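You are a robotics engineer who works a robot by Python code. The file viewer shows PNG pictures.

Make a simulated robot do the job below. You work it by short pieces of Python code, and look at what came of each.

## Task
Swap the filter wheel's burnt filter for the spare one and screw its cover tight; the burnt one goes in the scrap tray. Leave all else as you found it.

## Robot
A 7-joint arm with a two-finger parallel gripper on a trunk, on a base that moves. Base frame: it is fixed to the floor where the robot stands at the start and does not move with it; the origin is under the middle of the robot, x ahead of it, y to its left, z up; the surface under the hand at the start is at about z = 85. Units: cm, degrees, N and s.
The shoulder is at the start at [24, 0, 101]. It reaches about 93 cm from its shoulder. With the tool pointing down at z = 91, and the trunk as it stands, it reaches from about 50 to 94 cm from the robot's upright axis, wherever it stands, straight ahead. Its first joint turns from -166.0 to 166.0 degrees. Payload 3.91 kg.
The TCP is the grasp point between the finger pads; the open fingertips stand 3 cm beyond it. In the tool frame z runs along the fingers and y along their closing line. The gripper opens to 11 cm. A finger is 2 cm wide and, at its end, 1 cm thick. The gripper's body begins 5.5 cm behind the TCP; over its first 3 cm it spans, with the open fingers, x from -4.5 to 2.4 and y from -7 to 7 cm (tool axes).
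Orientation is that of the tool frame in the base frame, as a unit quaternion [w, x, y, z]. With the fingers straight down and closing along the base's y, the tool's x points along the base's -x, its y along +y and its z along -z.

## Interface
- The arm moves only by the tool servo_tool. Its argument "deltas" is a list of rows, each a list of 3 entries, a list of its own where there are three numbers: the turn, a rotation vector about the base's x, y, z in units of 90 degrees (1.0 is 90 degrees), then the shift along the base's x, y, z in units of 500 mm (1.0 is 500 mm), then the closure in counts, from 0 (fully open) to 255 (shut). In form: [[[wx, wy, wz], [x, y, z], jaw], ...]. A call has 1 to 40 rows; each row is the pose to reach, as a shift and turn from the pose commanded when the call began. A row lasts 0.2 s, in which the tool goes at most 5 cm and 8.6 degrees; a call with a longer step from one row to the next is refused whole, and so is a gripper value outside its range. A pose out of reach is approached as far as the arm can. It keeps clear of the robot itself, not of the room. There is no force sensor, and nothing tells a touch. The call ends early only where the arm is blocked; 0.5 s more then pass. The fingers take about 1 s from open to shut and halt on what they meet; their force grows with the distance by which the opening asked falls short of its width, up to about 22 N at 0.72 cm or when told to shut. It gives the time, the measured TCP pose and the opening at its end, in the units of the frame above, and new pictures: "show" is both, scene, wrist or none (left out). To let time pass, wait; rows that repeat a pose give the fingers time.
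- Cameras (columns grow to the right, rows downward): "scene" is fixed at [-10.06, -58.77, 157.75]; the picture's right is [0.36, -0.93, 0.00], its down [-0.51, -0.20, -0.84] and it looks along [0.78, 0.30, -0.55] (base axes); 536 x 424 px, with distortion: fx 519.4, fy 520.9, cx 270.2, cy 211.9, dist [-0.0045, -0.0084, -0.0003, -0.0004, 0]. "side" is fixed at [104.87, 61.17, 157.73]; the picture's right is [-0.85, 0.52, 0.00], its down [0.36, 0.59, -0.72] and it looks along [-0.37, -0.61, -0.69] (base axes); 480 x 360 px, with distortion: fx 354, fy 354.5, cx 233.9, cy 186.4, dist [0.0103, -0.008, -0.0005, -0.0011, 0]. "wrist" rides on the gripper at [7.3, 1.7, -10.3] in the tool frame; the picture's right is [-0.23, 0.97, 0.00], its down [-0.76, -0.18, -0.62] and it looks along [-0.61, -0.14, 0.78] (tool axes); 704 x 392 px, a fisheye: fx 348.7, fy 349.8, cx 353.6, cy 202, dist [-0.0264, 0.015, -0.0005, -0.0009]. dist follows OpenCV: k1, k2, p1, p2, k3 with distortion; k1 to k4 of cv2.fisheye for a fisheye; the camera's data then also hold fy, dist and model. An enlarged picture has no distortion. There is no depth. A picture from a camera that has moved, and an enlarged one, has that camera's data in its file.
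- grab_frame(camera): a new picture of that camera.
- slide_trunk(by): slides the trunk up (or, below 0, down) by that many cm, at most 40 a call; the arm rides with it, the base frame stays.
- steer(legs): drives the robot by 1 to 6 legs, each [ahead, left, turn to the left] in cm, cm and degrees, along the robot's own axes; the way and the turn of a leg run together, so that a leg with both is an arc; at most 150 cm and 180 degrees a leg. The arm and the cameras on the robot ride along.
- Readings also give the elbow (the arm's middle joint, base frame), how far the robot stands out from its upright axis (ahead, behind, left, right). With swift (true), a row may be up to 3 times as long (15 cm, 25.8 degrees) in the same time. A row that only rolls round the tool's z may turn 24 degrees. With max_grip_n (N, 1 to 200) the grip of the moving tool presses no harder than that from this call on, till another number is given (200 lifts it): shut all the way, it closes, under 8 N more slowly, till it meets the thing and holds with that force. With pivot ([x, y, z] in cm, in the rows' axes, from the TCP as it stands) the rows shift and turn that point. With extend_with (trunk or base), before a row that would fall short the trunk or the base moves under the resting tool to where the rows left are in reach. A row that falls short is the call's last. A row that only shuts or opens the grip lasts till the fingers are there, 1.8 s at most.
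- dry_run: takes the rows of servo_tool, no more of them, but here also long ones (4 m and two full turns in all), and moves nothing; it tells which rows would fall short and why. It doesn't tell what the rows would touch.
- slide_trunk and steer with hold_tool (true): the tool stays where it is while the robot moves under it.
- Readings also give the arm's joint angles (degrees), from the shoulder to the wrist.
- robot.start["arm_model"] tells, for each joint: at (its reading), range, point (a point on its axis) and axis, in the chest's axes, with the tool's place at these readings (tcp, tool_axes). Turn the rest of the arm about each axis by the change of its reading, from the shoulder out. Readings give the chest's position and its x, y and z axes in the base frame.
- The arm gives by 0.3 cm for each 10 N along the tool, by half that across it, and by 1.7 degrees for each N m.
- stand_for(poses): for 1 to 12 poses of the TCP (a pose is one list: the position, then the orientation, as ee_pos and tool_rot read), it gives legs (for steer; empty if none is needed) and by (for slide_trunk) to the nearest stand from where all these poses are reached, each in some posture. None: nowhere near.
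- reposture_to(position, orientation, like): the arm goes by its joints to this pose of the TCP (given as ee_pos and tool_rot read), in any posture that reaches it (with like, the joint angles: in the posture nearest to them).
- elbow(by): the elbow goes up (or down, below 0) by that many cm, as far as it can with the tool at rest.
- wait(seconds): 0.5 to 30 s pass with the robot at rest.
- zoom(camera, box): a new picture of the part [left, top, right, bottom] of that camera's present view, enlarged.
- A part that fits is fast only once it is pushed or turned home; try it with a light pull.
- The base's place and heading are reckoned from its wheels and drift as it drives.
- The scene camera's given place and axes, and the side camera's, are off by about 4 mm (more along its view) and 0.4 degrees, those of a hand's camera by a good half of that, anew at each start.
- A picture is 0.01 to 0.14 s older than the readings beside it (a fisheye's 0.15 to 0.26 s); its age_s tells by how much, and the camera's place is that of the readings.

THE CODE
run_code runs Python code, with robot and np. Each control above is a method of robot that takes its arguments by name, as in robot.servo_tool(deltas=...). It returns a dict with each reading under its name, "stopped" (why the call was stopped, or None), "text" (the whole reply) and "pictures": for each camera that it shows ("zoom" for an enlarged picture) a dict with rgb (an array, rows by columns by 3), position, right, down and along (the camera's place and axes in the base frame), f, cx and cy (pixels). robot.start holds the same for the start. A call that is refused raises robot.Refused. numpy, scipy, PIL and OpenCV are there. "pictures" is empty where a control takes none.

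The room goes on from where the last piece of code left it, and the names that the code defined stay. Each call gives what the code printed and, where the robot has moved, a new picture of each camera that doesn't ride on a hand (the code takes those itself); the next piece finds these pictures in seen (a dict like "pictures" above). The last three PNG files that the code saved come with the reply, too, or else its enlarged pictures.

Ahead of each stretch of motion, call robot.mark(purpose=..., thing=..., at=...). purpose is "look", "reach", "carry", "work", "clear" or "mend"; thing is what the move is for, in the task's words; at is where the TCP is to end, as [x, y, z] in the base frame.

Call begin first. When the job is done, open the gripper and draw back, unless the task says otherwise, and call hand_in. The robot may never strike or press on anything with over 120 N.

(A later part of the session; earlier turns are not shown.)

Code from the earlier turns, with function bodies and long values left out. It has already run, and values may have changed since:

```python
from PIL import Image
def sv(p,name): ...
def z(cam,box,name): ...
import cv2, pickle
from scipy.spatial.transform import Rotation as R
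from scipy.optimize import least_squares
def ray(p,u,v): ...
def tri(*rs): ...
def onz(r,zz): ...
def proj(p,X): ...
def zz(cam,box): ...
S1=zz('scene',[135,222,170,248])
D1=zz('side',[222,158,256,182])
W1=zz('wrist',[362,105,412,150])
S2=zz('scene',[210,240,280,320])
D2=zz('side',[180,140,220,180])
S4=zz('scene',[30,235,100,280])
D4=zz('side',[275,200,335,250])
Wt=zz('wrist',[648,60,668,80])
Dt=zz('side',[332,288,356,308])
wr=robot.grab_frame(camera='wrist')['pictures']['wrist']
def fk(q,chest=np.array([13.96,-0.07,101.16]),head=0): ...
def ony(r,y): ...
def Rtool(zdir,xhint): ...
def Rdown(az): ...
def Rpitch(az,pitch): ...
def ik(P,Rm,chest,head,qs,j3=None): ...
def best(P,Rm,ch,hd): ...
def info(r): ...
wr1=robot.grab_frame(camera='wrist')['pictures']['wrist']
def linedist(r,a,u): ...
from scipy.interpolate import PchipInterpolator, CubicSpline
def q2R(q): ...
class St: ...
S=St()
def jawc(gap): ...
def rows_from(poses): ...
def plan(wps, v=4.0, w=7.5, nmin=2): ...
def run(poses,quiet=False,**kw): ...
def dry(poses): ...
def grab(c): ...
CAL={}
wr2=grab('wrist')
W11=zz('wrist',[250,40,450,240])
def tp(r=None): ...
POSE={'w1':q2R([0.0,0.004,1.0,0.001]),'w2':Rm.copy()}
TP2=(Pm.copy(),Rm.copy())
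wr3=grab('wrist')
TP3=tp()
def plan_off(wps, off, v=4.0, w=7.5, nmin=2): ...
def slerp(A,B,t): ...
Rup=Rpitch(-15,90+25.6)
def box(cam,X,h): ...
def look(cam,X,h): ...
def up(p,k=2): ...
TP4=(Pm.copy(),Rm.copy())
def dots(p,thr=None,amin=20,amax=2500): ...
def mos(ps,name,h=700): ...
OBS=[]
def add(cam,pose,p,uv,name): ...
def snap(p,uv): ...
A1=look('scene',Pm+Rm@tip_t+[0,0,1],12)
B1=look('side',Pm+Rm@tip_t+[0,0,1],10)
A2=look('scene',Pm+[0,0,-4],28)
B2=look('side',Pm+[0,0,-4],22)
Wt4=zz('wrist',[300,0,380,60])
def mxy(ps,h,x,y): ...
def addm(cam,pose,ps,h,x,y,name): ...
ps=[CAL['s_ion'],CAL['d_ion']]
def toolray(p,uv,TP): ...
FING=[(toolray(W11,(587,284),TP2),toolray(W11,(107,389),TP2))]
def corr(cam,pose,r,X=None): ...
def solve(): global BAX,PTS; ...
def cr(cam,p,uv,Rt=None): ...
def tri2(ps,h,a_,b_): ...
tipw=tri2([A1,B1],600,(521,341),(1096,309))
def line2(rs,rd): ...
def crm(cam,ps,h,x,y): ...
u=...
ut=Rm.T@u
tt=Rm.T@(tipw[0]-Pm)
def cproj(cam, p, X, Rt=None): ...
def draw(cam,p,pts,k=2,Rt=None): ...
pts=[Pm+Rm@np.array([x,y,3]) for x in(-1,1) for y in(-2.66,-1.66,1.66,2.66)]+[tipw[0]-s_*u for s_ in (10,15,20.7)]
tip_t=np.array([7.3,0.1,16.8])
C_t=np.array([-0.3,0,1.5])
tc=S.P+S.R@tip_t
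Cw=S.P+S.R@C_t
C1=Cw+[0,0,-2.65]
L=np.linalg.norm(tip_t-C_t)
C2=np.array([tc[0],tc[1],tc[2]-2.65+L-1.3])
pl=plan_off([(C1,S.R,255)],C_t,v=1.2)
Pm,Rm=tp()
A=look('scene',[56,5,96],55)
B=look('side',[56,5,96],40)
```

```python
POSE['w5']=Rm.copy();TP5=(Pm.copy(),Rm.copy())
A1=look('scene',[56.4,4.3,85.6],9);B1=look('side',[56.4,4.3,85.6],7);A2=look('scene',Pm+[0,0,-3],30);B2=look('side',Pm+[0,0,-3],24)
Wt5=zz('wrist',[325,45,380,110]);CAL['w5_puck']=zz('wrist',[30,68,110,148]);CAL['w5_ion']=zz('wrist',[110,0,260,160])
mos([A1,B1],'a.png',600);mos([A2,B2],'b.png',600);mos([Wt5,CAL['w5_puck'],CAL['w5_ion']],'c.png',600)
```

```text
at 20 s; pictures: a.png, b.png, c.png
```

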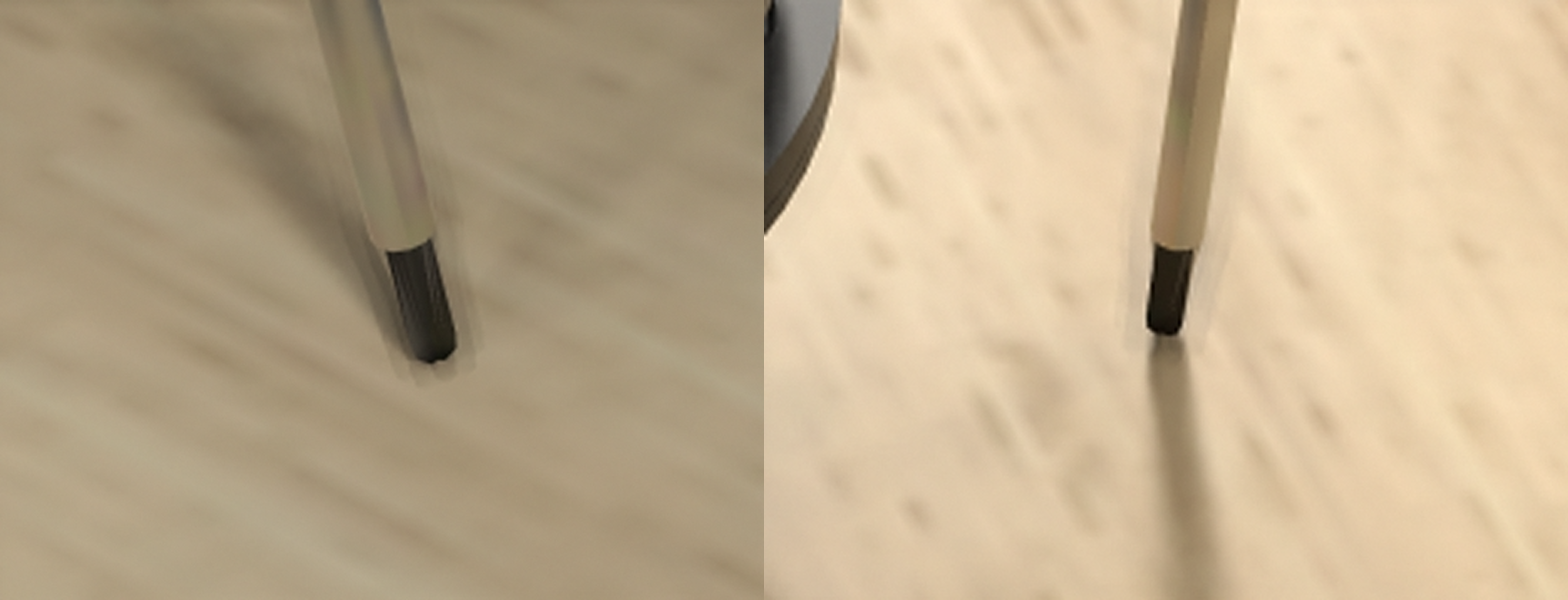

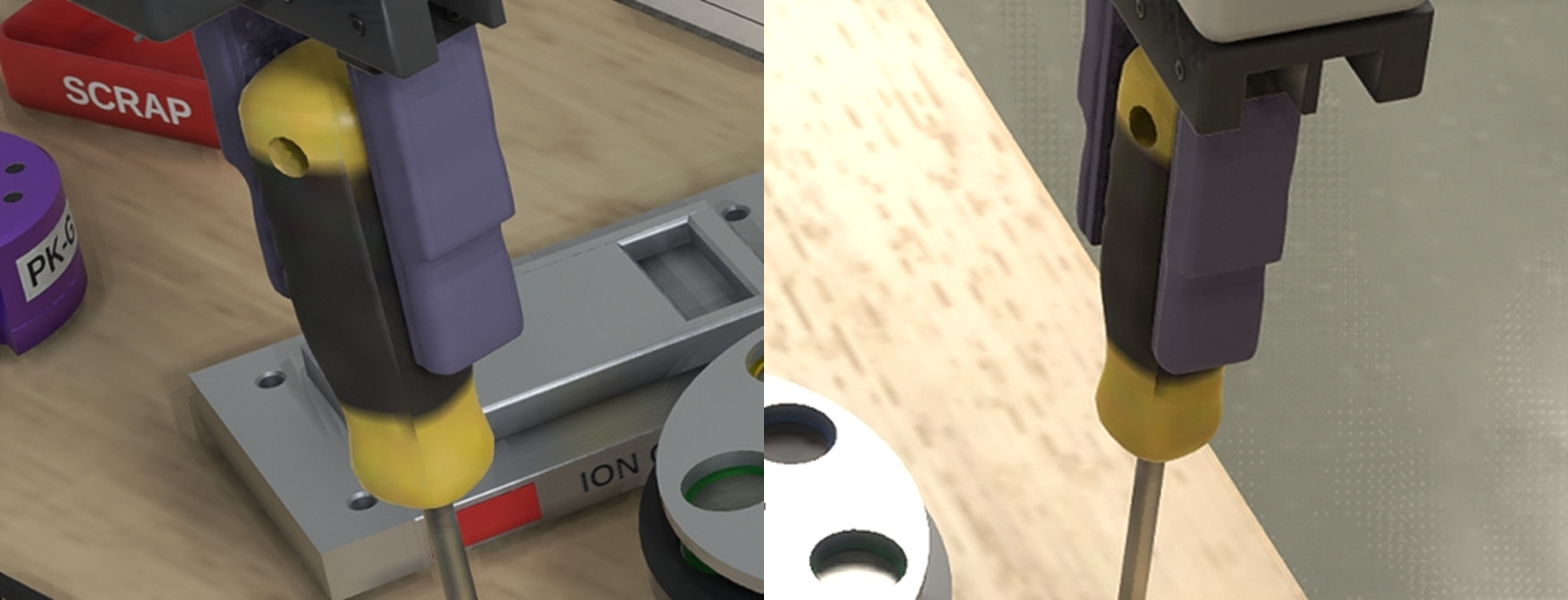

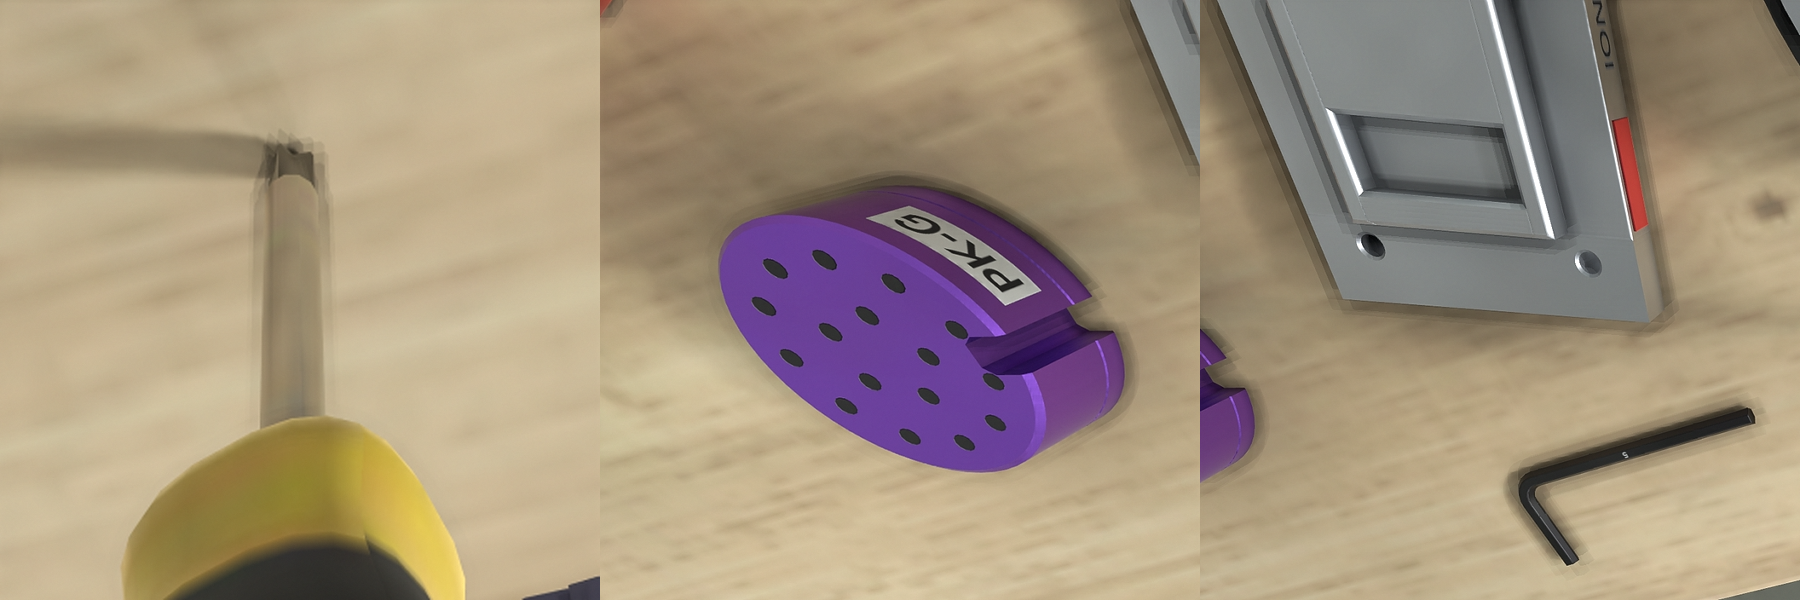

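```python
ps=[Wt5,CAL['w5_puck'],CAL['w5_ion']]
for n,xy in [('pp1',(995,423)),('pp4',(846,406)),('pp7',(775,268)),('pp9',(893,284)),('ih0',(1588,264)),('ih1',(1371,245))]: addm('w','w5',ps,600,*xy,n)
RS=look('scene',Pm+[0,0,6],24);RD=look('side',Pm+[0,0,6],22)
RW1=zz('wrist',[130,260,230,340]);RW2=zz('wrist',[435,200,570,300])
mos([RS,RD],'a.png',600);mos([RW1,RW2],'b.png',600)
```

```text
at 20 s; pictures: a.png, b.png
```

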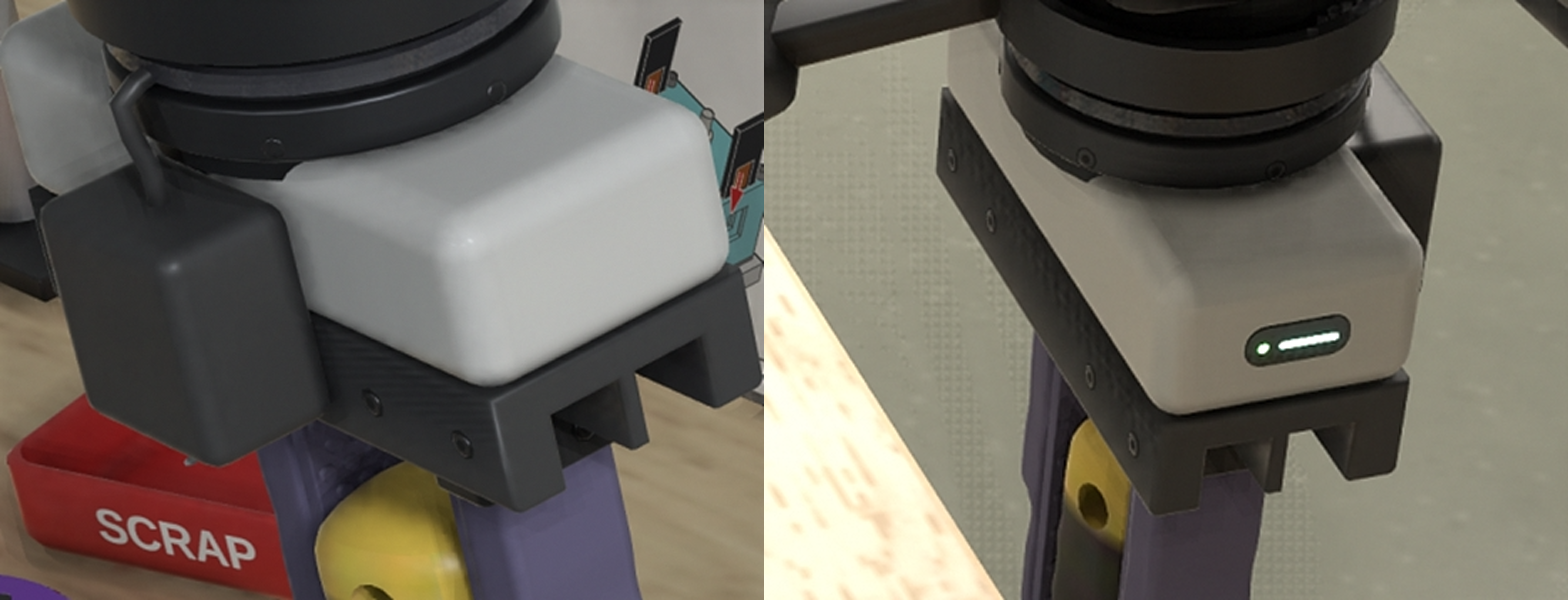

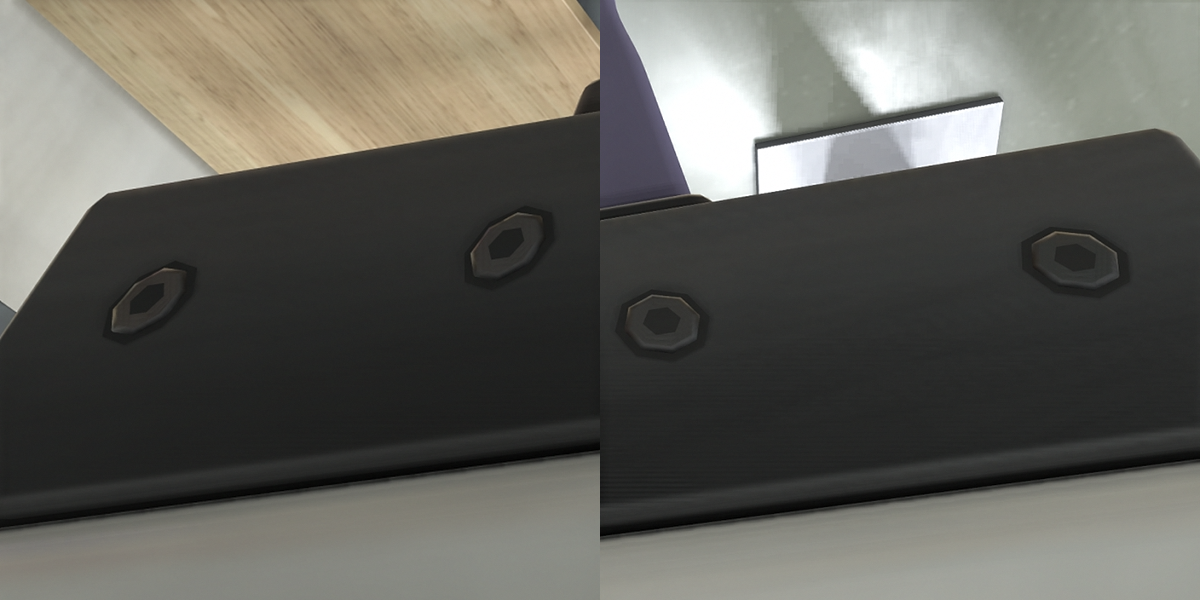

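```python
TPS={'w2':TP2,'w3':TP3,'w4':TP4,'w5':TP5}
TOBS=[]
def addt(cam,pose,ps,h,x,y,key):
    p,uv=mxy(ps,h,x,y);TOBS.append((cam,pose,ray(p,*uv),key))
for xy,key in [((1132,444),(1,-1,1)),((1089,378),(1,-1,0)),((991,221),(1,1,0)),((951,160),(1,1,1))]: addt('d','w5',[RS,RD],600,*xy,key)
for xy,key in [((461,444),(-1,1,1)),((372,403),(-1,1,0))]: addt('s','w5',[RS,RD],600,*xy,key)
for xy,key in [((147,298),(1,-1,1)),((508,244),(1,-1,0)),((661,321),(1,1,0)),((1075,258),(1,1,1))]: addt('w','w5',[RW1,RW2],600,*xy,key)
def solve():
    global BAX,PTS,PERR
    names=sorted({o[3] for o in OBS});poses_=sorted({o[1] for o in OBS if o[1]})
    k0=22+6*len(poses_)
    x0=np.concatenate([np.zeros(18),[2.4,3,5,-6.5],np.zeros(6*len(poses_))]+[tri(*[o[2] for o in OBS if o[3]==n])[0] for n in names])
    def f(x):
        e=list(x[0:3]/0.25)+list(x[3:6]/0.0045)+[(x[18]-2.38)/0.06]
        for k in (6,12): e+=list(x[k:k+3]/0.55)+list(x[k+3:k+6]/0.008)
        for i in range(len(poses_)): e+=list(x[22+6*i:25+6*i]/0.08)+list(x[25+6*i:28+6*i]/0.002)
        for cam,pose,r,n in OBS:
            o,d=corr(cam,pose,r,x)
            if pose:
                i=poses_.index(pose);o=o+x[22+6*i:25+6*i];d=d+np.cross(x[25+6*i:28+6*i],d)
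            i=names.index(n);v=x[k0+3*i:k0+3*i+3]-o
            e+=list((v-d*(v@d))/0.025)
        for cam,pose,r,key in TOBS:
            o,d=corr(cam,pose,r,x);P_,R_=TPS[pose]
            X=P_+R_@np.array([key[0]*x[18],key[1]*x[19+key[2]],x[21]])
            if cam!='w':
                i=poses_.index(pose);X=X+x[22+6*i:25+6*i]+np.cross(x[25+6*i:28+6*i],X-P_-R_@np.array([7.3,1.7,-10.3]))
            v=X-o;e+=list((v-d*(v@d))/0.025)
        for ra,rb in FING:
            pts=[]
            for r_ in (ra,rb):
                o,d=corr('w',np.eye(3),r_,x);pts.append(o+d*(3-o[2])/d[2])
            e+=[(pts[0][1]+pts[1][1])/0.08,(pts[0][0]-pts[1][0])/0.08,((pts[0][0]+pts[1][0])/2-0.95)/0.15]
        return np.array(e)
    s=least_squares(f,x0,loss='soft_l1',f_scale=2);BAX=s.x[:18];PTS={n:s.x[k0+3*i:k0+3*i+3] for i,n in enumerate(names)}
    PERR=dict(zip(poses_,s.x[22:k0].reshape(-1,6)))
    print('cost',s.cost,'n',len(OBS),s.x[18:22]);print(BAX.reshape(3,6)*[1,1,1,57.3,57.3,57.3]);print(s.x[22:k0].reshape(-1,6)*[1,1,1,57.3,57.3,57.3])
solve()
for n,v in PTS.items(): print(n,v,tri(*[corr(*o[:3]) for o in OBS if o[3]==n])[1])
tipw=tri2([A1,B1],600,(437,359),(1163,333));tt=Rm.T@(tipw[0]-Pm);print('tip',tipw,tt)
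u=line2([crm('s',[A1,B1],600,407,240),crm('s',[A2,B2],600,441,515)],[crm('d',[A1,B1],600,1176,238),crm('d',[A2,B2],600,1150,468)])
ut=Rm.T@u;print(u,ut,tt-17*ut)
Image.fromarray(draw('w',Wt5,[tipw[0]-s_*u for s_ in range(0,12)],1)).save('b.png')
```

```text
cost 43.081347423628486 n 65 [ 2.382  2.535  4.606 -6.27 ]
[[ 0.048  0.076 -0.063 -0.187 -0.335  0.124]
 [-0.441  0.815 -0.349  0.252  0.016 -0.554]
 [-0.311 -0.046  0.11   0.077 -0.355  0.026]]
[[-0.138  0.075  0.115 -0.018  0.019  0.004]
 [-0.042  0.003 -0.026  0.018  0.026 -0.022]
 [-0.001 -0.034  0.033 -0.03  -0.009 -0.011]
 [ 0.26   0.007 -0.099 -0.193 -0.135 -0.217]
 [ 0.025 -0.062 -0.012  0.145  0.253  0.095]]
gp0 [73.655 47.282 88.038] [0.04, 0.1, 0.07, 0.05, 0.04]
gp1 [75.599 45.578 88.044] [0.04, 0.1, 0.07, 0.05, 0.05]
gp2 [75.63 50.31 88.04] [0.04, 0.08, 0.06, 0.07]
gp3 [77.978 49.223 88.046] [0.03, 0.08, 0.06, 0.07]
ih0 [64.567 14.24  86.377] [0.05, 0.09, 0.14, 0.33, 0.15]
ih1 [67.793 19.262 86.375] [0.04, 0.08, 0.12, 0.37, 0.2]
ih2 [77.694 12.901 86.425] [0.03, 0.02, 0.04]
ih3 [74.446  7.87  86.407] [0.02, 0.02]
knob [65.494 -1.362 93.937] [0.02, 0.05, 0.05]
pp1 [66.918 29.922 88.061] [0.16, 0.07, 0.11, 0.42, 0.2]
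pp4 [69.058 32.838 88.066] [0.15, 0.07, 0.1, 0.41, 0.2]
pp7 [71.641 30.306 88.068] [0.14, 0.06, 0.1, 0.4, 0.2]
pp9 [70.11  28.223 88.077] [0.15, 0.07, 0.11, 0.4, 0.18]
s1 [63.506 -0.902 92.211] [0.05, 0.05, 0.08]
s2 [67.566 -1.871 92.227] [0.06, 0.04, 0.08]
spare [ 70.358 -17.383  87.282] [0.02, 0.05, 0.05]
tip (array([56.643,  4.412, 84.75 ]), [0.0, 0.0]) [ 0.181  0.11  17.42 ]
[ 0.02  -0.014 -1.   ] [0.026 0.002 1.   ] [-0.254  0.081  0.426]
at 20 s; pictures: b.png
```

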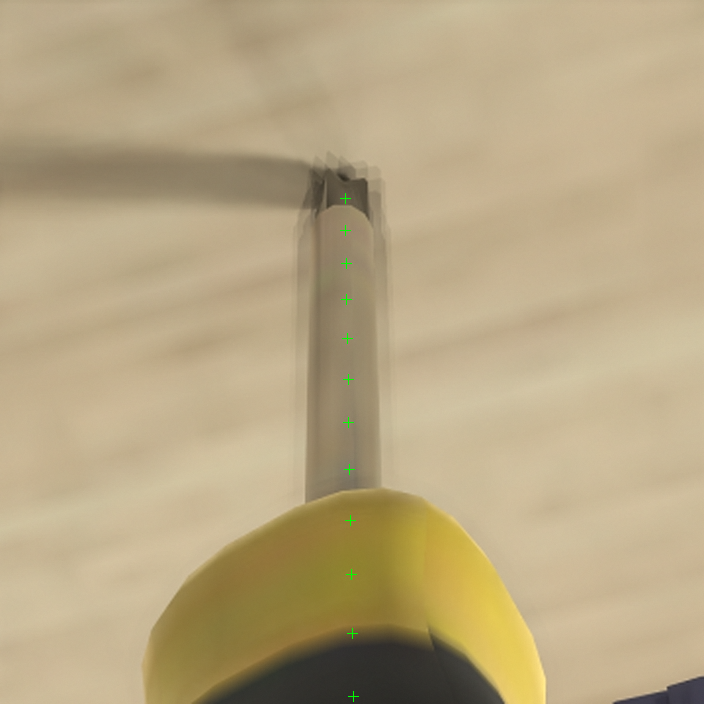

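```python
def enh(p,gam=0.5): return (255*(p['rgb']/255.0)**gam).astype(np.uint8)
Wx=zz('wrist',[344,51,358,65]);Ax=look('scene',[56.64,4.41,85.4],4);Bx=look('side',[56.64,4.41,85.4],3)
mos([enh(Wx,0.7),enh(Ax),enh(Bx)],'a.png',500)
mos([enh(Dt),enh(Wt)],'b.png',600)
Image.fromarray(cv2.resize(W1['rgb'][300:400,300:400],(600,600),interpolation=cv2.INTER_CUBIC)).save('c.png')
print(W1['right'],W1['down'],W1['along'])
```

```text
[ 0.226  0.974 -0.001] [ 0.761 -0.176  0.624] [ 0.607 -0.141 -0.782]
at 20 s; pictures: a.png, b.png, c.png
```

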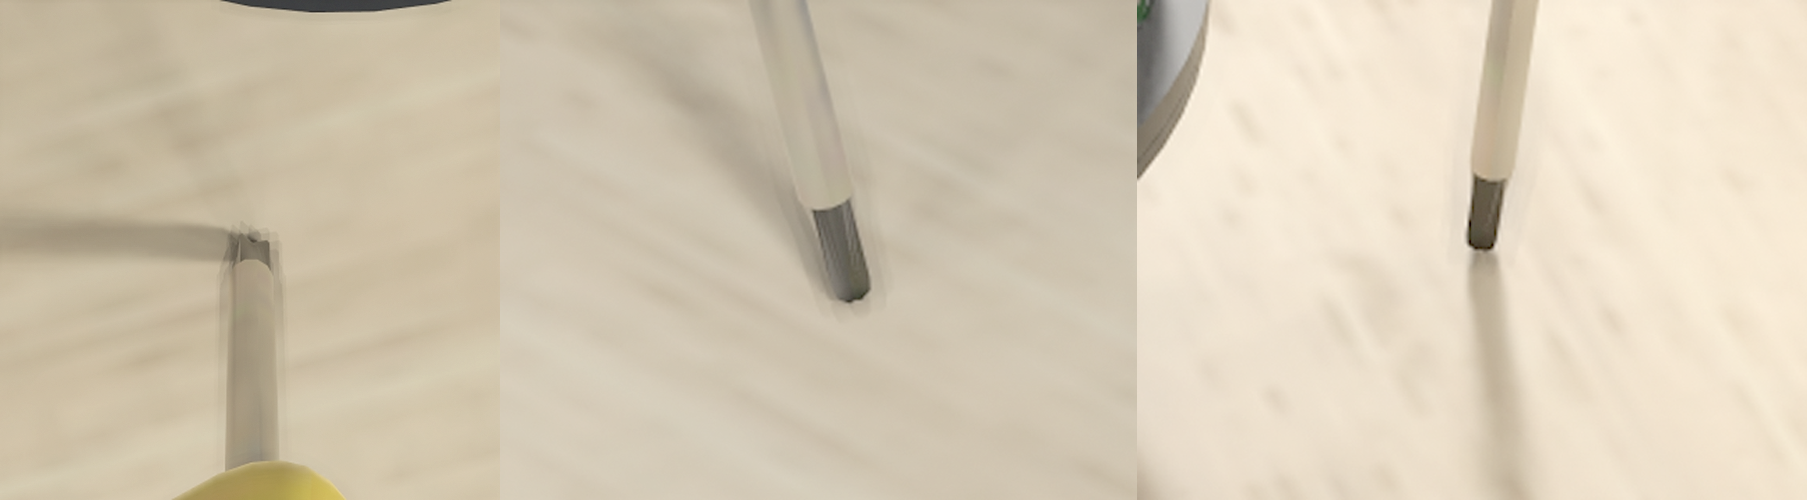

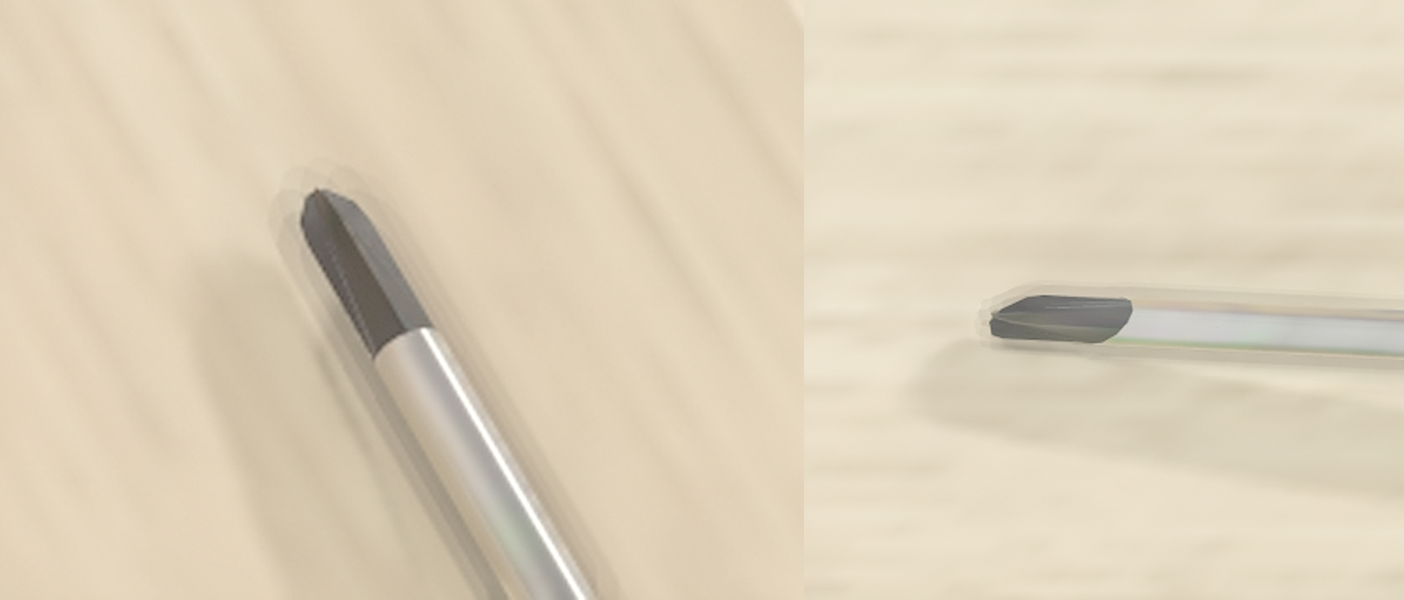

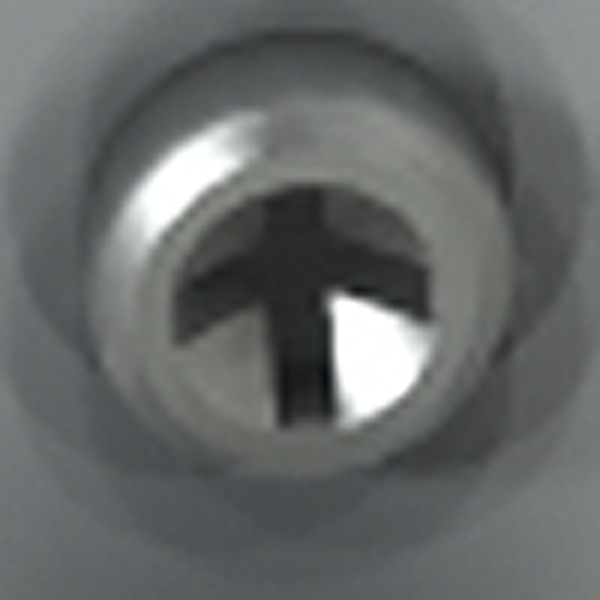

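```python
tip_t=np.array([0.18,0.09,17.42])
def azof(Rm): return np.degrees(np.arctan2(Rm[1,0],Rm[0,0]))
S.az=-15
def tipcmd(): return S.P+S.R@tip_t
def path_az(wps,v=3.0,w=8.0,nmin=2,off=None):
    # tool upright; waypoints (tip xyz, azimuth, jaw); eased at both ends
    off=tip_t if off is None else np.array(off,float)
    W=[(S.P+S.R@off,S.az,S.jaw)]+[(np.array(P,float),a,j) for P,a,j in wps]
    L=[0]
    for a_,b_ in zip(W[:-1],W[1:]): L.append(L[-1]+max(np.linalg.norm(b_[0]-a_[0])/v,abs(b_[1]-a_[1])/w,1e-3))
    L=np.array(L);fp=PchipInterpolator(L,[x[0] for x in W]);fa=PchipInterpolator(L,[x[1] for x in W])
    n=max(nmin,int(np.ceil(L[-1]+1)))
    while True:
        sp=np.minimum(np.minimum(np.arange(1,n+1),np.arange(n,0,-1))/2,1.0);s=np.cumsum(sp)/sp.sum()*L[-1];s[-1]=L[-1]
        az=np.concatenate([[S.az],fa(s)]);pp=np.vstack([[W[0][0]],fp(s)])
        if np.abs(np.diff(az)).max()<=max(w,8.0)*1.05 and np.linalg.norm(np.diff(pp,axis=0),axis=1).max()<4.8: break
        n+=1
    return [(fp(t)-Rdown(float(fa(t)))@off,Rdown(float(fa(t))),np.interp(t,L,[x[2] for x in W])) for t in s],W[-1][1]
def go(wps,v=3.0,w=8.0,off=None,pre=[],post=[],nmin=2,**kw):
    pl,a=path_az(wps,v,w,off=off,nmin=nmin);pl=[(S.P,S.R,j) for j in pre]+pl+[(pl[-1][0],pl[-1][1],j) for j in post]
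    r=run(pl,**kw);S.az=a if not r['stopped'] else a+((azof(S.R)-a+180)%360-180);return r
s1=PTS['s1'].copy();s2=PTS['s2'].copy()
t0=tipcmd();print(t0)
pl,a=path_az([([t0[0]+0.3,t0[1]-0.2,93.5],-75,255),([61.5,0.6,95],-160,255),([s1[0],s1[1],93.4],-202,255)],w=20)
try: dry(pl)
except Exception as e: print(e)
for P,R_,j in pl: print(P+R_@tip_t,round(azof(R_)))
```

```text
[56.838  4.647 84.508]
11 every row is in reach
[56.847  4.641 86.417] -24
[56.913  4.598 89.962] -43
[57.031  4.52  92.578] -62
[57.215  4.387 93.676] -80
[57.86   3.813 94.204] -99
[58.91   2.86  94.608] -118
[60.122  1.774 94.875] -137
[61.254  0.8   94.995] -155
[62.179  0.069 94.763] -174
[63.068 -0.591 93.922] 167
[63.506 -0.902 93.4  ] 158
at 20 s; pictures: scene, side
```

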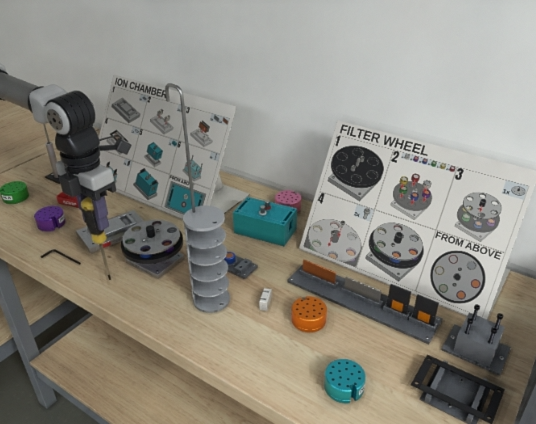

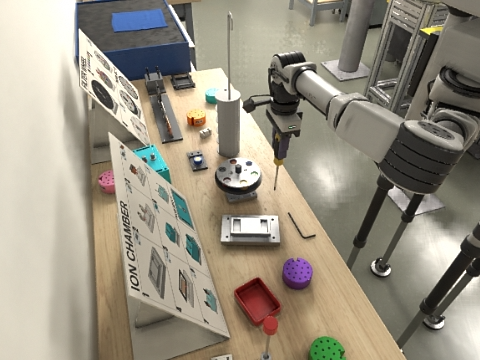

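```python
robot.mark(purpose='reach',thing='near cover screw (with the screwdriver)',at=[63.5,-0.9,110.8])
wps=[([t0[0]+0.3,t0[1]-0.2,93.5],-75,255),([61.5,0.6,95],-160,255),([s1[0],s1[1],93.4],-202,255)]
try:
    r=go(wps,w=20,pre=[255,255],max_grip_n=200)
except robot.Refused as e:
    print(e);r=go(wps,w=8,pre=[255,255],max_grip_n=200)
Pm,Rm=tp()
def views(X,name='a.png',hs=9,hd=7,wb=[322,30,382,90]):
    global A1,B1,Wv
    A1=look('scene',X,hs);B1=look('side',X,hd);Wv=zz('wrist',wb);mos([A1,B1,Wv],name,500)
views(s1+[0,0,0.7])
```

```text
row 3 steps farther than a row can; nothing moved
t 26.0 pos [63.65, -1.03, 110.95] rot [-0.002, 0.188, 0.982, -0.001] gap 3.37 stop None
  q [-13.7, 103.9, 73.4, 103.0, 72.1, 102.4, 108.0] elbow [62.69, 34.24, 122.53] chest [18.01, 29.34, 113.01] base [4.12, 29.44, -0.5]
  err [0.011 0.023 0.13 ] [-0.069  0.247  0.324]
at 26 s; pictures: scene, side, a.png
```

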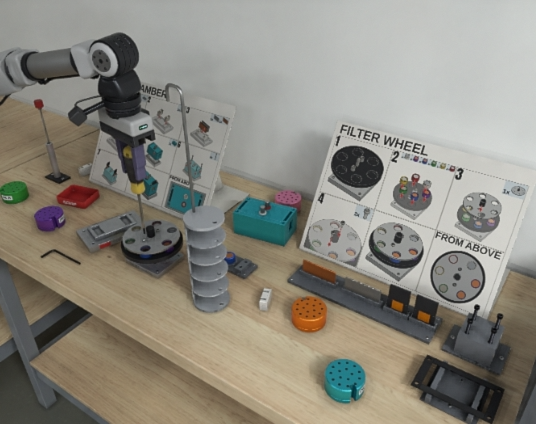

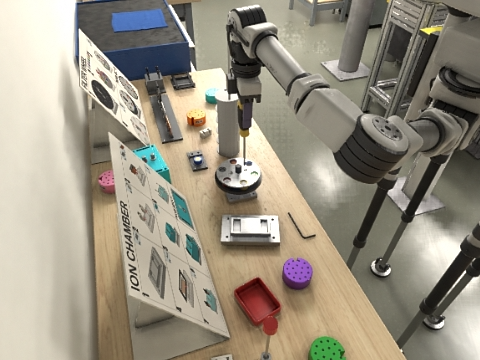

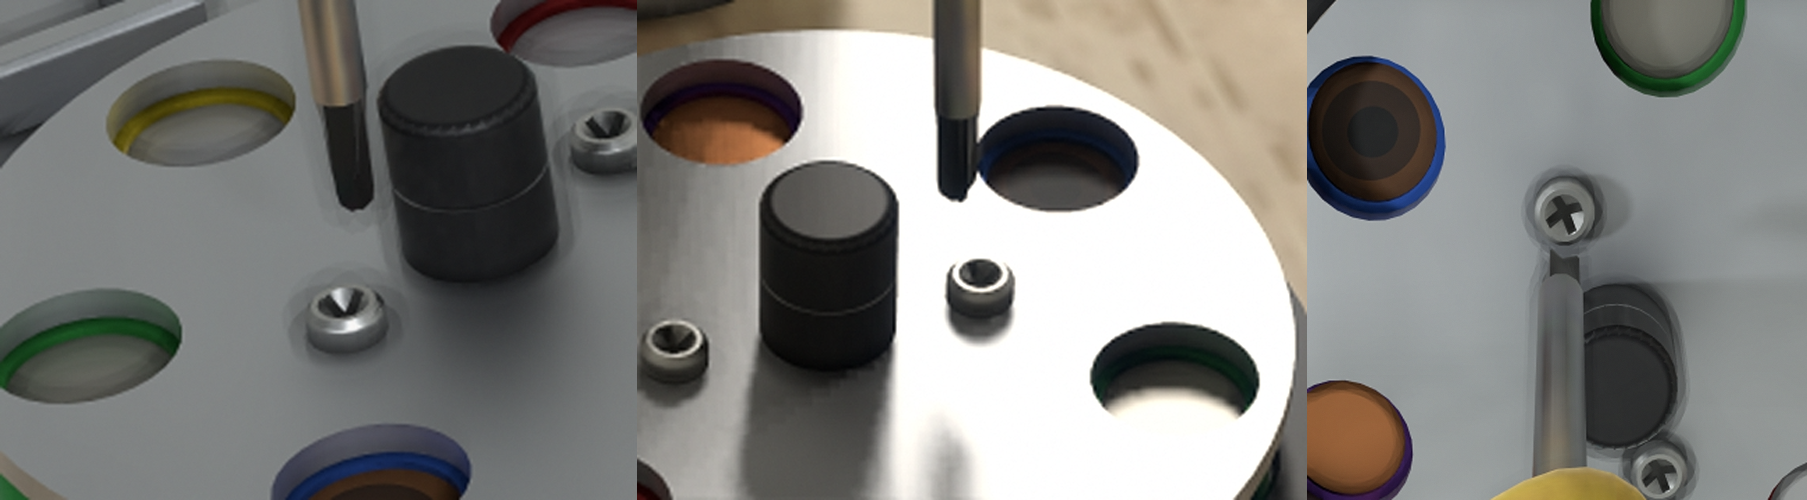

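```python
def meas(a_,b_,lab=''):
    x=tri2([A1,B1],500,a_,b_);print(lab,x[0],x[1]);return x[0]
def wpt(x,y,z_):
    p,uv=mxy([A1,B1,Wv],500,x,y);return onz(cr('w',p,uv),z_)
tw=meas((356,206),(956,197),'tip');sw=meas((345,302),(980,273),'screw')
print('tip in tool',Rm.T@(tw-Pm),'d',sw-tw)
print('wrist screw',wpt(1564,215,92.25),'cross',[np.degrees(np.arctan2(*(wpt(*a_,92.25)-wpt(*b_,92.25))[1::-1])) for a_,b_ in [((1556,199),(1571,233)),((1547,222),(1581,208))]])
POSE['w6']=Rm.copy();TPS['w6']=(Pm.copy(),Rm.copy())
CAL['w6']=Wv
mos([draw('w',Wv,[tw,tw+[0,0,1.5],tw+[0,0,5],sw],1)],'b.png',704)
```

```text
tip [63.719 -1.098 93.43 ] [0.02, 0.02]
screw [63.487 -0.88  92.184] [0.0, 0.0]
tip in tool [-0.151  0.01  17.52 ] d [-0.232  0.218 -1.246]
wrist screw [63.646 -1.103 92.25 ] cross [np.float64(170.09507866736845), np.float64(-103.89710532735538)]
at 26 s; pictures: b.png
```

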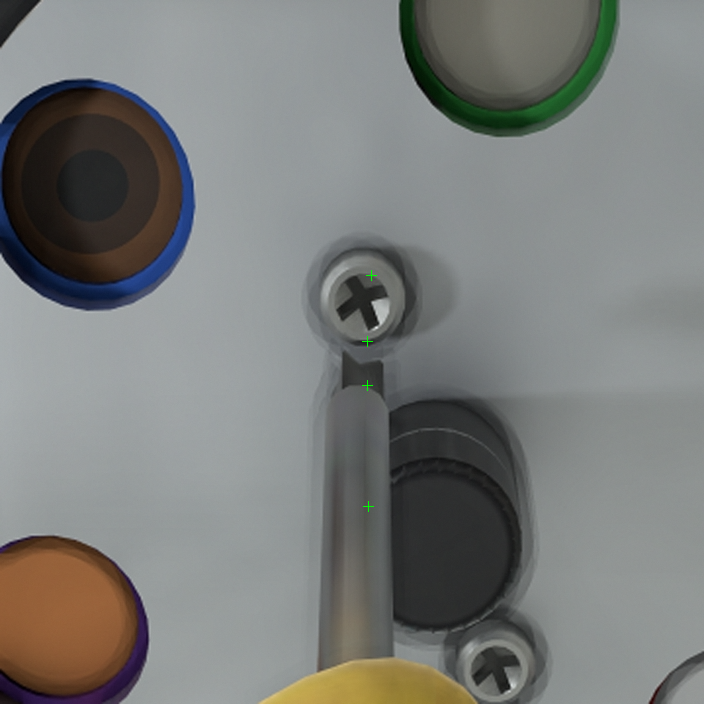

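```python
def intool(p,uv,TP,z_):
    o,d=corr('w',TP[1],ray(p,*uv));o=TP[1].T@(o-TP[0]);d=TP[1].T@d;return o+d*(z_-o[2])/d[2]
print(intool(Wt5,(325,172),TP5,17.0),intool(Wv,(345,352),TPS['w6'],17.0))
print(intool(Wt5,(344,206),TP5,15.9),intool(Wv,(360,386),TPS['w6'],15.9))
print(intool(Wt5,(375,489),TP5,7.5),intool(Wv,(385,659),TPS['w6'],7.5))
for p,TP in ((Wt5,TP5),(Wv,TPS['w6'])): print(p['f'],TP[1].T@(p['position']-TP[0]),TP[1].T@p['along'])
print(PERR)
```

```text
[ 0.57  0.   17.  ] [-0.066 -0.193 17.   ]
[ 0.509  0.178 15.9  ] [-0.106 -0.054 15.9  ]
[0.875 0.485 7.5  ] [0.437 0.225 7.5  ]
2626.2 [  7.475   1.771 -10.393] [-0.606 -0.14   0.783]
2626.2 [  7.153   1.523 -10.229] [-0.608 -0.142  0.781]
{'w1': array([-0.138,  0.075,  0.115, -0.   ,  0.   ,  0.   ]), 'w2': array([-0.042,  0.003, -0.026,  0.   ,  0.   , -0.   ]), 'w3': array([-0.001, -0.034,  0.033, -0.001, -0.   , -0.   ]), 'w4': array([ 0.26 ,  0.007, -0.099, -0.003, -0.002, -0.004]), 'w5': array([ 0.025, -0.062, -0.012,  0.003,  0.004,  0.002])}
at 26 s; pictures: none, as the robot has not moved
```

```python
for i in range(3):
    r2=robot.grab_frame(camera='wrist');p=r2['pictures']['wrist']
    print(r2.get('ee_pos'),r2.get('tool_rot'),p['position'],p['along'],p['age_s'])
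print(r2['text']);print(S.last['ee_pos'],S.last['tool_rot'],Wv['position'])
p=robot.start['pictures'];print(p.keys())
print(Rdown(180).T@(wr['position']-np.array([55.46,-2.5,112.29])))
print(POSE['w1'].T@(wr1['position']-np.array([59.56,26.53,124.25])))
print(TP2[1].T@(W11['position']-TP2[0]),TP3[1].T@(CAL['w3_green']['position']-TP3[0]),TP4[1].T@(Wt4['position']-TP4[0]))
```

```text
None None [ 57.61   3.04 121.2 ] [ 0.509 -0.358 -0.783] 0.227
None None [ 57.61   3.04 121.2 ] [ 0.509 -0.358 -0.783] 0.227
None None [ 57.61   3.04 121.2 ] [ 0.509 -0.358 -0.783] 0.227
taken
[63.65, -1.03, 110.95] [-0.002, 0.188, 0.982, -0.001] [ 57.61   3.04 121.2 ]
dict_keys(['scene', 'wrist', 'side'])
[  7.14   1.59 -10.23]
[  7.193   1.603 -10.127]
[  7.378   1.429 -10.092] [  7.231   1.639 -10.206] [  7.434   1.665 -10.33 ]
at 26 s; pictures: none, as the robot has not moved
```

```python
def camR(p): 
    M=np.column_stack([p['right'],p['down'],p['along']]);U,_,V=np.linalg.svd(M);return U@V
TPS['w1']=(np.array([59.56,26.53,124.25]),POSE['w1'])
BASEP={'w1':wr1,'w2':wr2,'w3':wr3,'w4':Wt4,'w5':Wt5,'w6':Wv}
Ms=[TPS[k][1].T@camR(p) for k,p in BASEP.items()]
MR=R.from_matrix(Ms).mean().as_matrix();MT=np.array([7.3,1.7,-10.3])
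print(MR,[np.degrees(R.from_matrix(M@MR.T).as_rotvec()) for M in Ms])
def fixray(r_,pose):
    P_,R_=TPS[pose];return P_+R_@MT,R_@MR@camR(BASEP[pose]).T@r_[1]
OBS=[(c,p,fixray(r_,p) if c=='w' else r_,n) for c,p,r_,n in OBS]
TOBS=[(c,p,fixray(r_,p) if c=='w' else r_,n) for c,p,r_,n in TOBS]
def tray_(p,uv,base): return MT.copy(),MR@camR(base).T@ray(p,*uv)[1]
FING=[(tray_(W11,(587,284),wr2),tray_(W11,(107,389),wr2))]
def addw(pose,p,uv,n): OBS.append(('w',pose,fixray(ray(p,*uv),pose),n))
addw('w6',Wv,(362,303),'s1');addw('w6',Wv,(494,672),'s2');addw('w6',Wv,(442,546),'knob')
solve()
for n,v in PTS.items(): print(n,v,tri(*[corr(*o[:3]) for o in OBS if o[3]==n])[1])
def cr(cam,p,uv,Rt=None):
    if cam!='w': return corr(cam,None,ray(p,*uv))
    P_,R_=tp();return corr('w',R_,(P_+R_@MT,R_@MR@camR(p).T@ray(p,*uv)[1]))
def cproj(cam,p,X,Rt=None):
    if cam=='w':
        P_,R_=tp();v=R_.T@(np.array(X)-P_)-MT-BAX[:3];v=MR.T@R.from_rotvec(-BAX[3:6]).apply(v)
        return np.array([p['cx']+p['f']*v[0]/v[2],p['cy']+p['f']*v[1]/v[2]])
    k=6 if cam=='s' else 12;o=np.array(p['position'])+BAX[k:k+3];Q=R.from_rotvec(BAX[k+3:k+6]).as_matrix()
    return proj(p,np.array(p['position'])+Q.T@(np.array(X)-o))
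def intool(p,uv,z_):
    o,d=corr('w',np.eye(3),tray_(p,uv,p));return o+d*(z_-o[2])/d[2]
print(intool(Wt5,(325,172),17.0),intool(Wv,(345,352),17.0))
print('shaft end',intool(Wt5,(344,206),15.9),intool(Wv,(360,386),15.9))
tw=meas((356,206),(956,197),'tip');sw=meas((345,302),(980,273),'screw');print('tip in tool',Rm.T@(tw-Pm),'wrist screw',wpt(1564,215,sw[2]))
```

```text
[[-0.227 -0.762 -0.607]
 [ 0.974 -0.178 -0.141]
 [-0.001 -0.623  0.782]] [array([ 0.159, -0.009, -0.071]), array([-0.108, -0.016, -0.001]), array([-0.026, -0.006, -0.004]), array([-0.007,  0.024,  0.036]), array([-0.048,  0.097, -0.039]), array([ 0.03 , -0.09 ,  0.079])]
cost 30.263894325852746 n 68 [ 2.368  2.522  4.59  -6.362]
[[ 0.184  0.14  -0.206 -0.059 -0.338  0.074]
 [-0.522  0.536 -0.144  0.378  0.079 -0.501]
 [-0.245  0.092  0.394  0.148 -0.279  0.074]]
[[-0.033  0.003  0.052  0.005 -0.024  0.043]
 [ 0.    -0.05   0.013 -0.023 -0.006 -0.017]
 [-0.029  0.022 -0.033  0.022  0.021 -0.013]
 [ 0.185  0.094 -0.09  -0.139 -0.102 -0.215]
 [-0.029 -0.039  0.058  0.086  0.17   0.085]
 [-0.016 -0.033 -0.011 -0.015  0.011  0.01 ]]
gp0 [73.584 47.459 88.233] [0.05, 0.03, 0.06, 0.02, 0.01]
gp1 [75.537 45.753 88.237] [0.05, 0.04, 0.06, 0.02, 0.01]
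gp2 [75.561 50.5   88.233] [0.06, 0.04, 0.06, 0.03]
gp3 [77.921 49.414 88.237] [0.06, 0.05, 0.06, 0.03]
ih0 [64.497 14.341 86.511] [0.01, 0.06, 0.03, 0.24, 0.17]
ih1 [67.727 19.377 86.514] [0.02, 0.05, 0.02, 0.27, 0.2]
ih2 [77.656 13.007 86.546] [0.01, 0.01, 0.02]
ih3 [74.404  7.964 86.528] [0.0, 0.0]
knob [65.457 -1.296 94.059] [0.04, 0.05, 0.09, 0.07]
pp1 [66.847 30.06  88.225] [0.05, 0.04, 0.07, 0.32, 0.21]
pp4 [68.989 32.984 88.235] [0.04, 0.03, 0.06, 0.31, 0.21]
pp7 [71.58  30.448 88.229] [0.04, 0.03, 0.06, 0.3, 0.21]
pp9 [70.046 28.359 88.234] [0.05, 0.03, 0.07, 0.3, 0.18]
s1 [63.439 -0.853 92.326] [0.02, 0.01, 0.02, 0.03]
s2 [67.509 -1.838 92.336] [0.01, 0.01, 0.0, 0.02]
spare [ 70.317 -17.363  87.363] [0.03, 0.02, 0.04]
[ 0.465 -0.095 17.   ] [ 0.2    0.003 17.   ]
shaft end [ 0.405  0.086 15.9  ] [ 0.156  0.145 15.9  ]
tip [63.663 -1.052 93.55 ] [0.02, 0.02]
screw [63.429 -0.831 92.303] [0.0, 0.0]
tip in tool [-0.082  0.032 17.4  ] wrist screw [63.454 -0.813 92.303]
at 26 s; pictures: none, as the robot has not moved
```

```python
tip_t=np.array([-0.08,0.06,17.4])
t0=tipcmd();OFF=t0-tw;print('cmd minus seen',OFF)
tgt=sw+OFF
r=go([([tgt[0],tgt[1],tgt[2]+0.6],-205,255),([tgt[0],tgt[1],tgt[2]-0.3],-205,255)],v=0.4)
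Pm,Rm=tp();views(s1+[0,0,0.7])
```

```text
cmd minus seen [ 0.073  0.025 -0.13 ]
t 27.5 pos [63.32, -0.83, 109.43] rot [-0.001, 0.215, 0.977, -0.001] gap 3.37 stop None
  q [-15.3, 106.0, 76.6, 104.9, 70.8, 98.1, 111.5] elbow [61.93, 34.81, 123.53] chest [18.08, 29.32, 113.0] base [4.12, 29.44, -0.5]
  err [-0.083 -0.003  0.157] [-0.087  0.137  0.178]
at 27 s; pictures: scene, side, a.png
```

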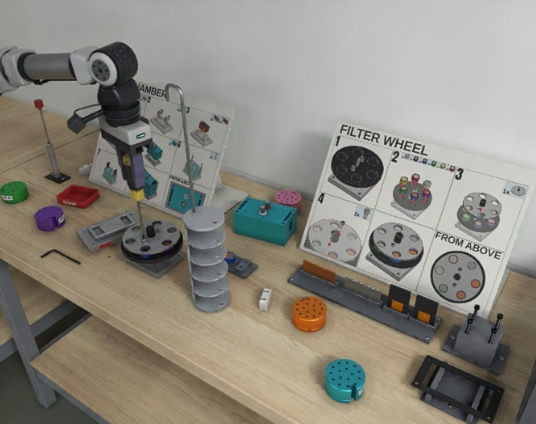

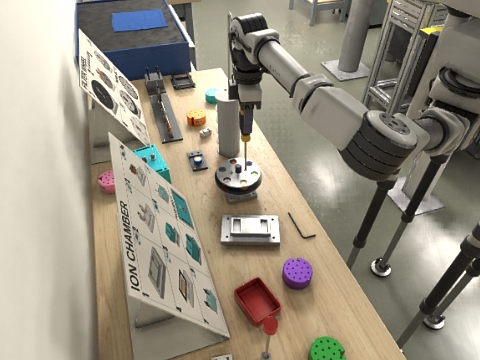

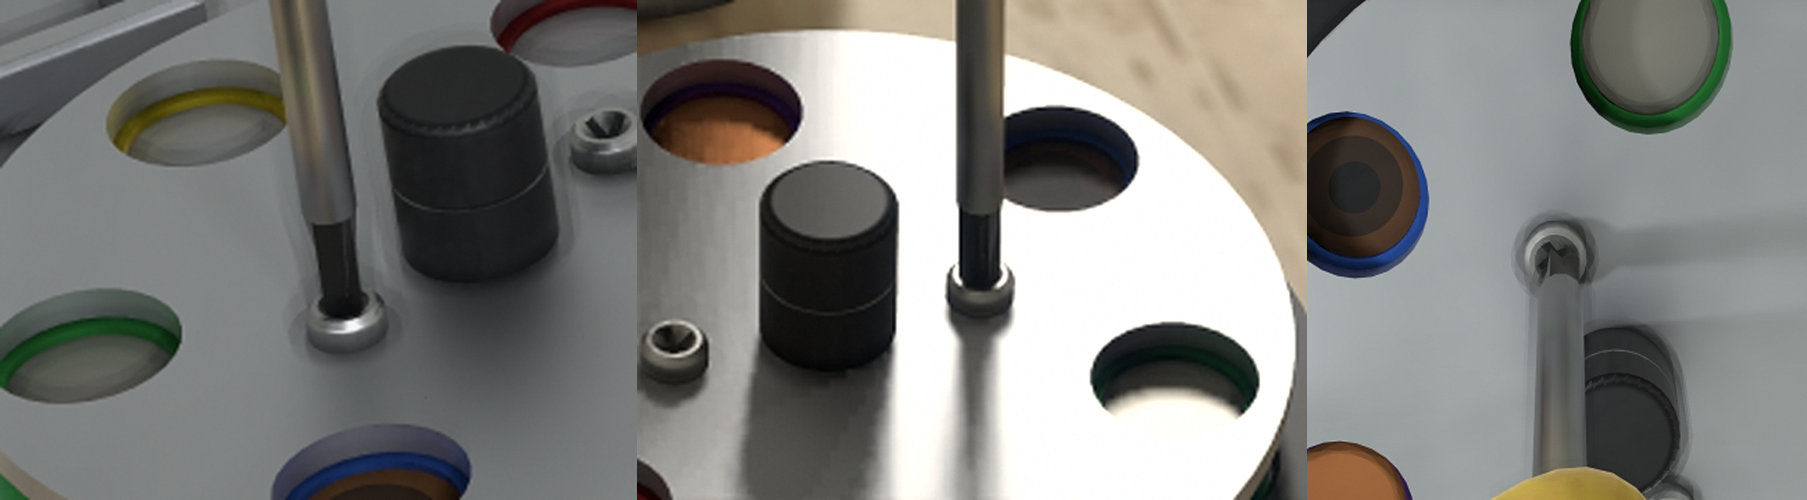

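```python
ring_a=meas((344,105),(958,118),'ring before');ring_b=meas((333,224),(981,213),'ring now')
robot.mark(purpose='work',thing='near cover screw',at=[63.4,-0.83,109.1])
def roll(daz,dz=0,w=18):
    n=int(np.ceil(abs(daz)/w))+1
    sp=np.minimum(np.minimum(np.arange(1,n+1),np.arange(n,0,-1))/2,1.0);s=np.cumsum(sp)/sp.sum()
    return [(S.P+np.array([0,0,dz*t]),Rdown(S.az+daz*t),S.jaw) for t in s]
P1=S.P+np.array([0.04,0,-0.25])
r=run([(S.P+(P1-S.P)*0.5,S.R,255),(P1,S.R,255)])
r=run(roll(90,w=12));S.az+=90
Pm,Rm=tp();views(s1+[0,0,0.7])
```

```text
ring before [63.692 -1.061 94.909] [0.02, 0.02]
ring now [63.456 -0.819 93.366] [0.01, 0.01]
t 28.0 pos [63.29, -0.83, 109.43] rot [0.0, 0.215, 0.977, -0.002] gap 3.37 stop None
  q [-15.3, 105.9, 76.7, 105.0, 70.9, 98.1, 111.5] elbow [61.93, 34.81, 123.53] chest [18.04, 29.34, 113.02] base [4.12, 29.44, -0.5]
  err [-0.153 -0.003  0.407] [-0.224  0.05   0.178]
t 30.3 pos [63.3, -0.86, 109.45] rot [0.003, -0.538, 0.843, -0.002] gap 3.37 stop None
  q [-16.2, 110.8, 80.1, 105.1, 67.7, 93.6, 23.0] elbow [61.09, 35.23, 126.15] chest [18.04, 29.34, 113.01] base [4.12, 29.44, -0.5]
  err [-0.143 -0.033  0.427] [-0.009 -0.413  0.092]
at 30 s; pictures: scene, side, a.png
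```

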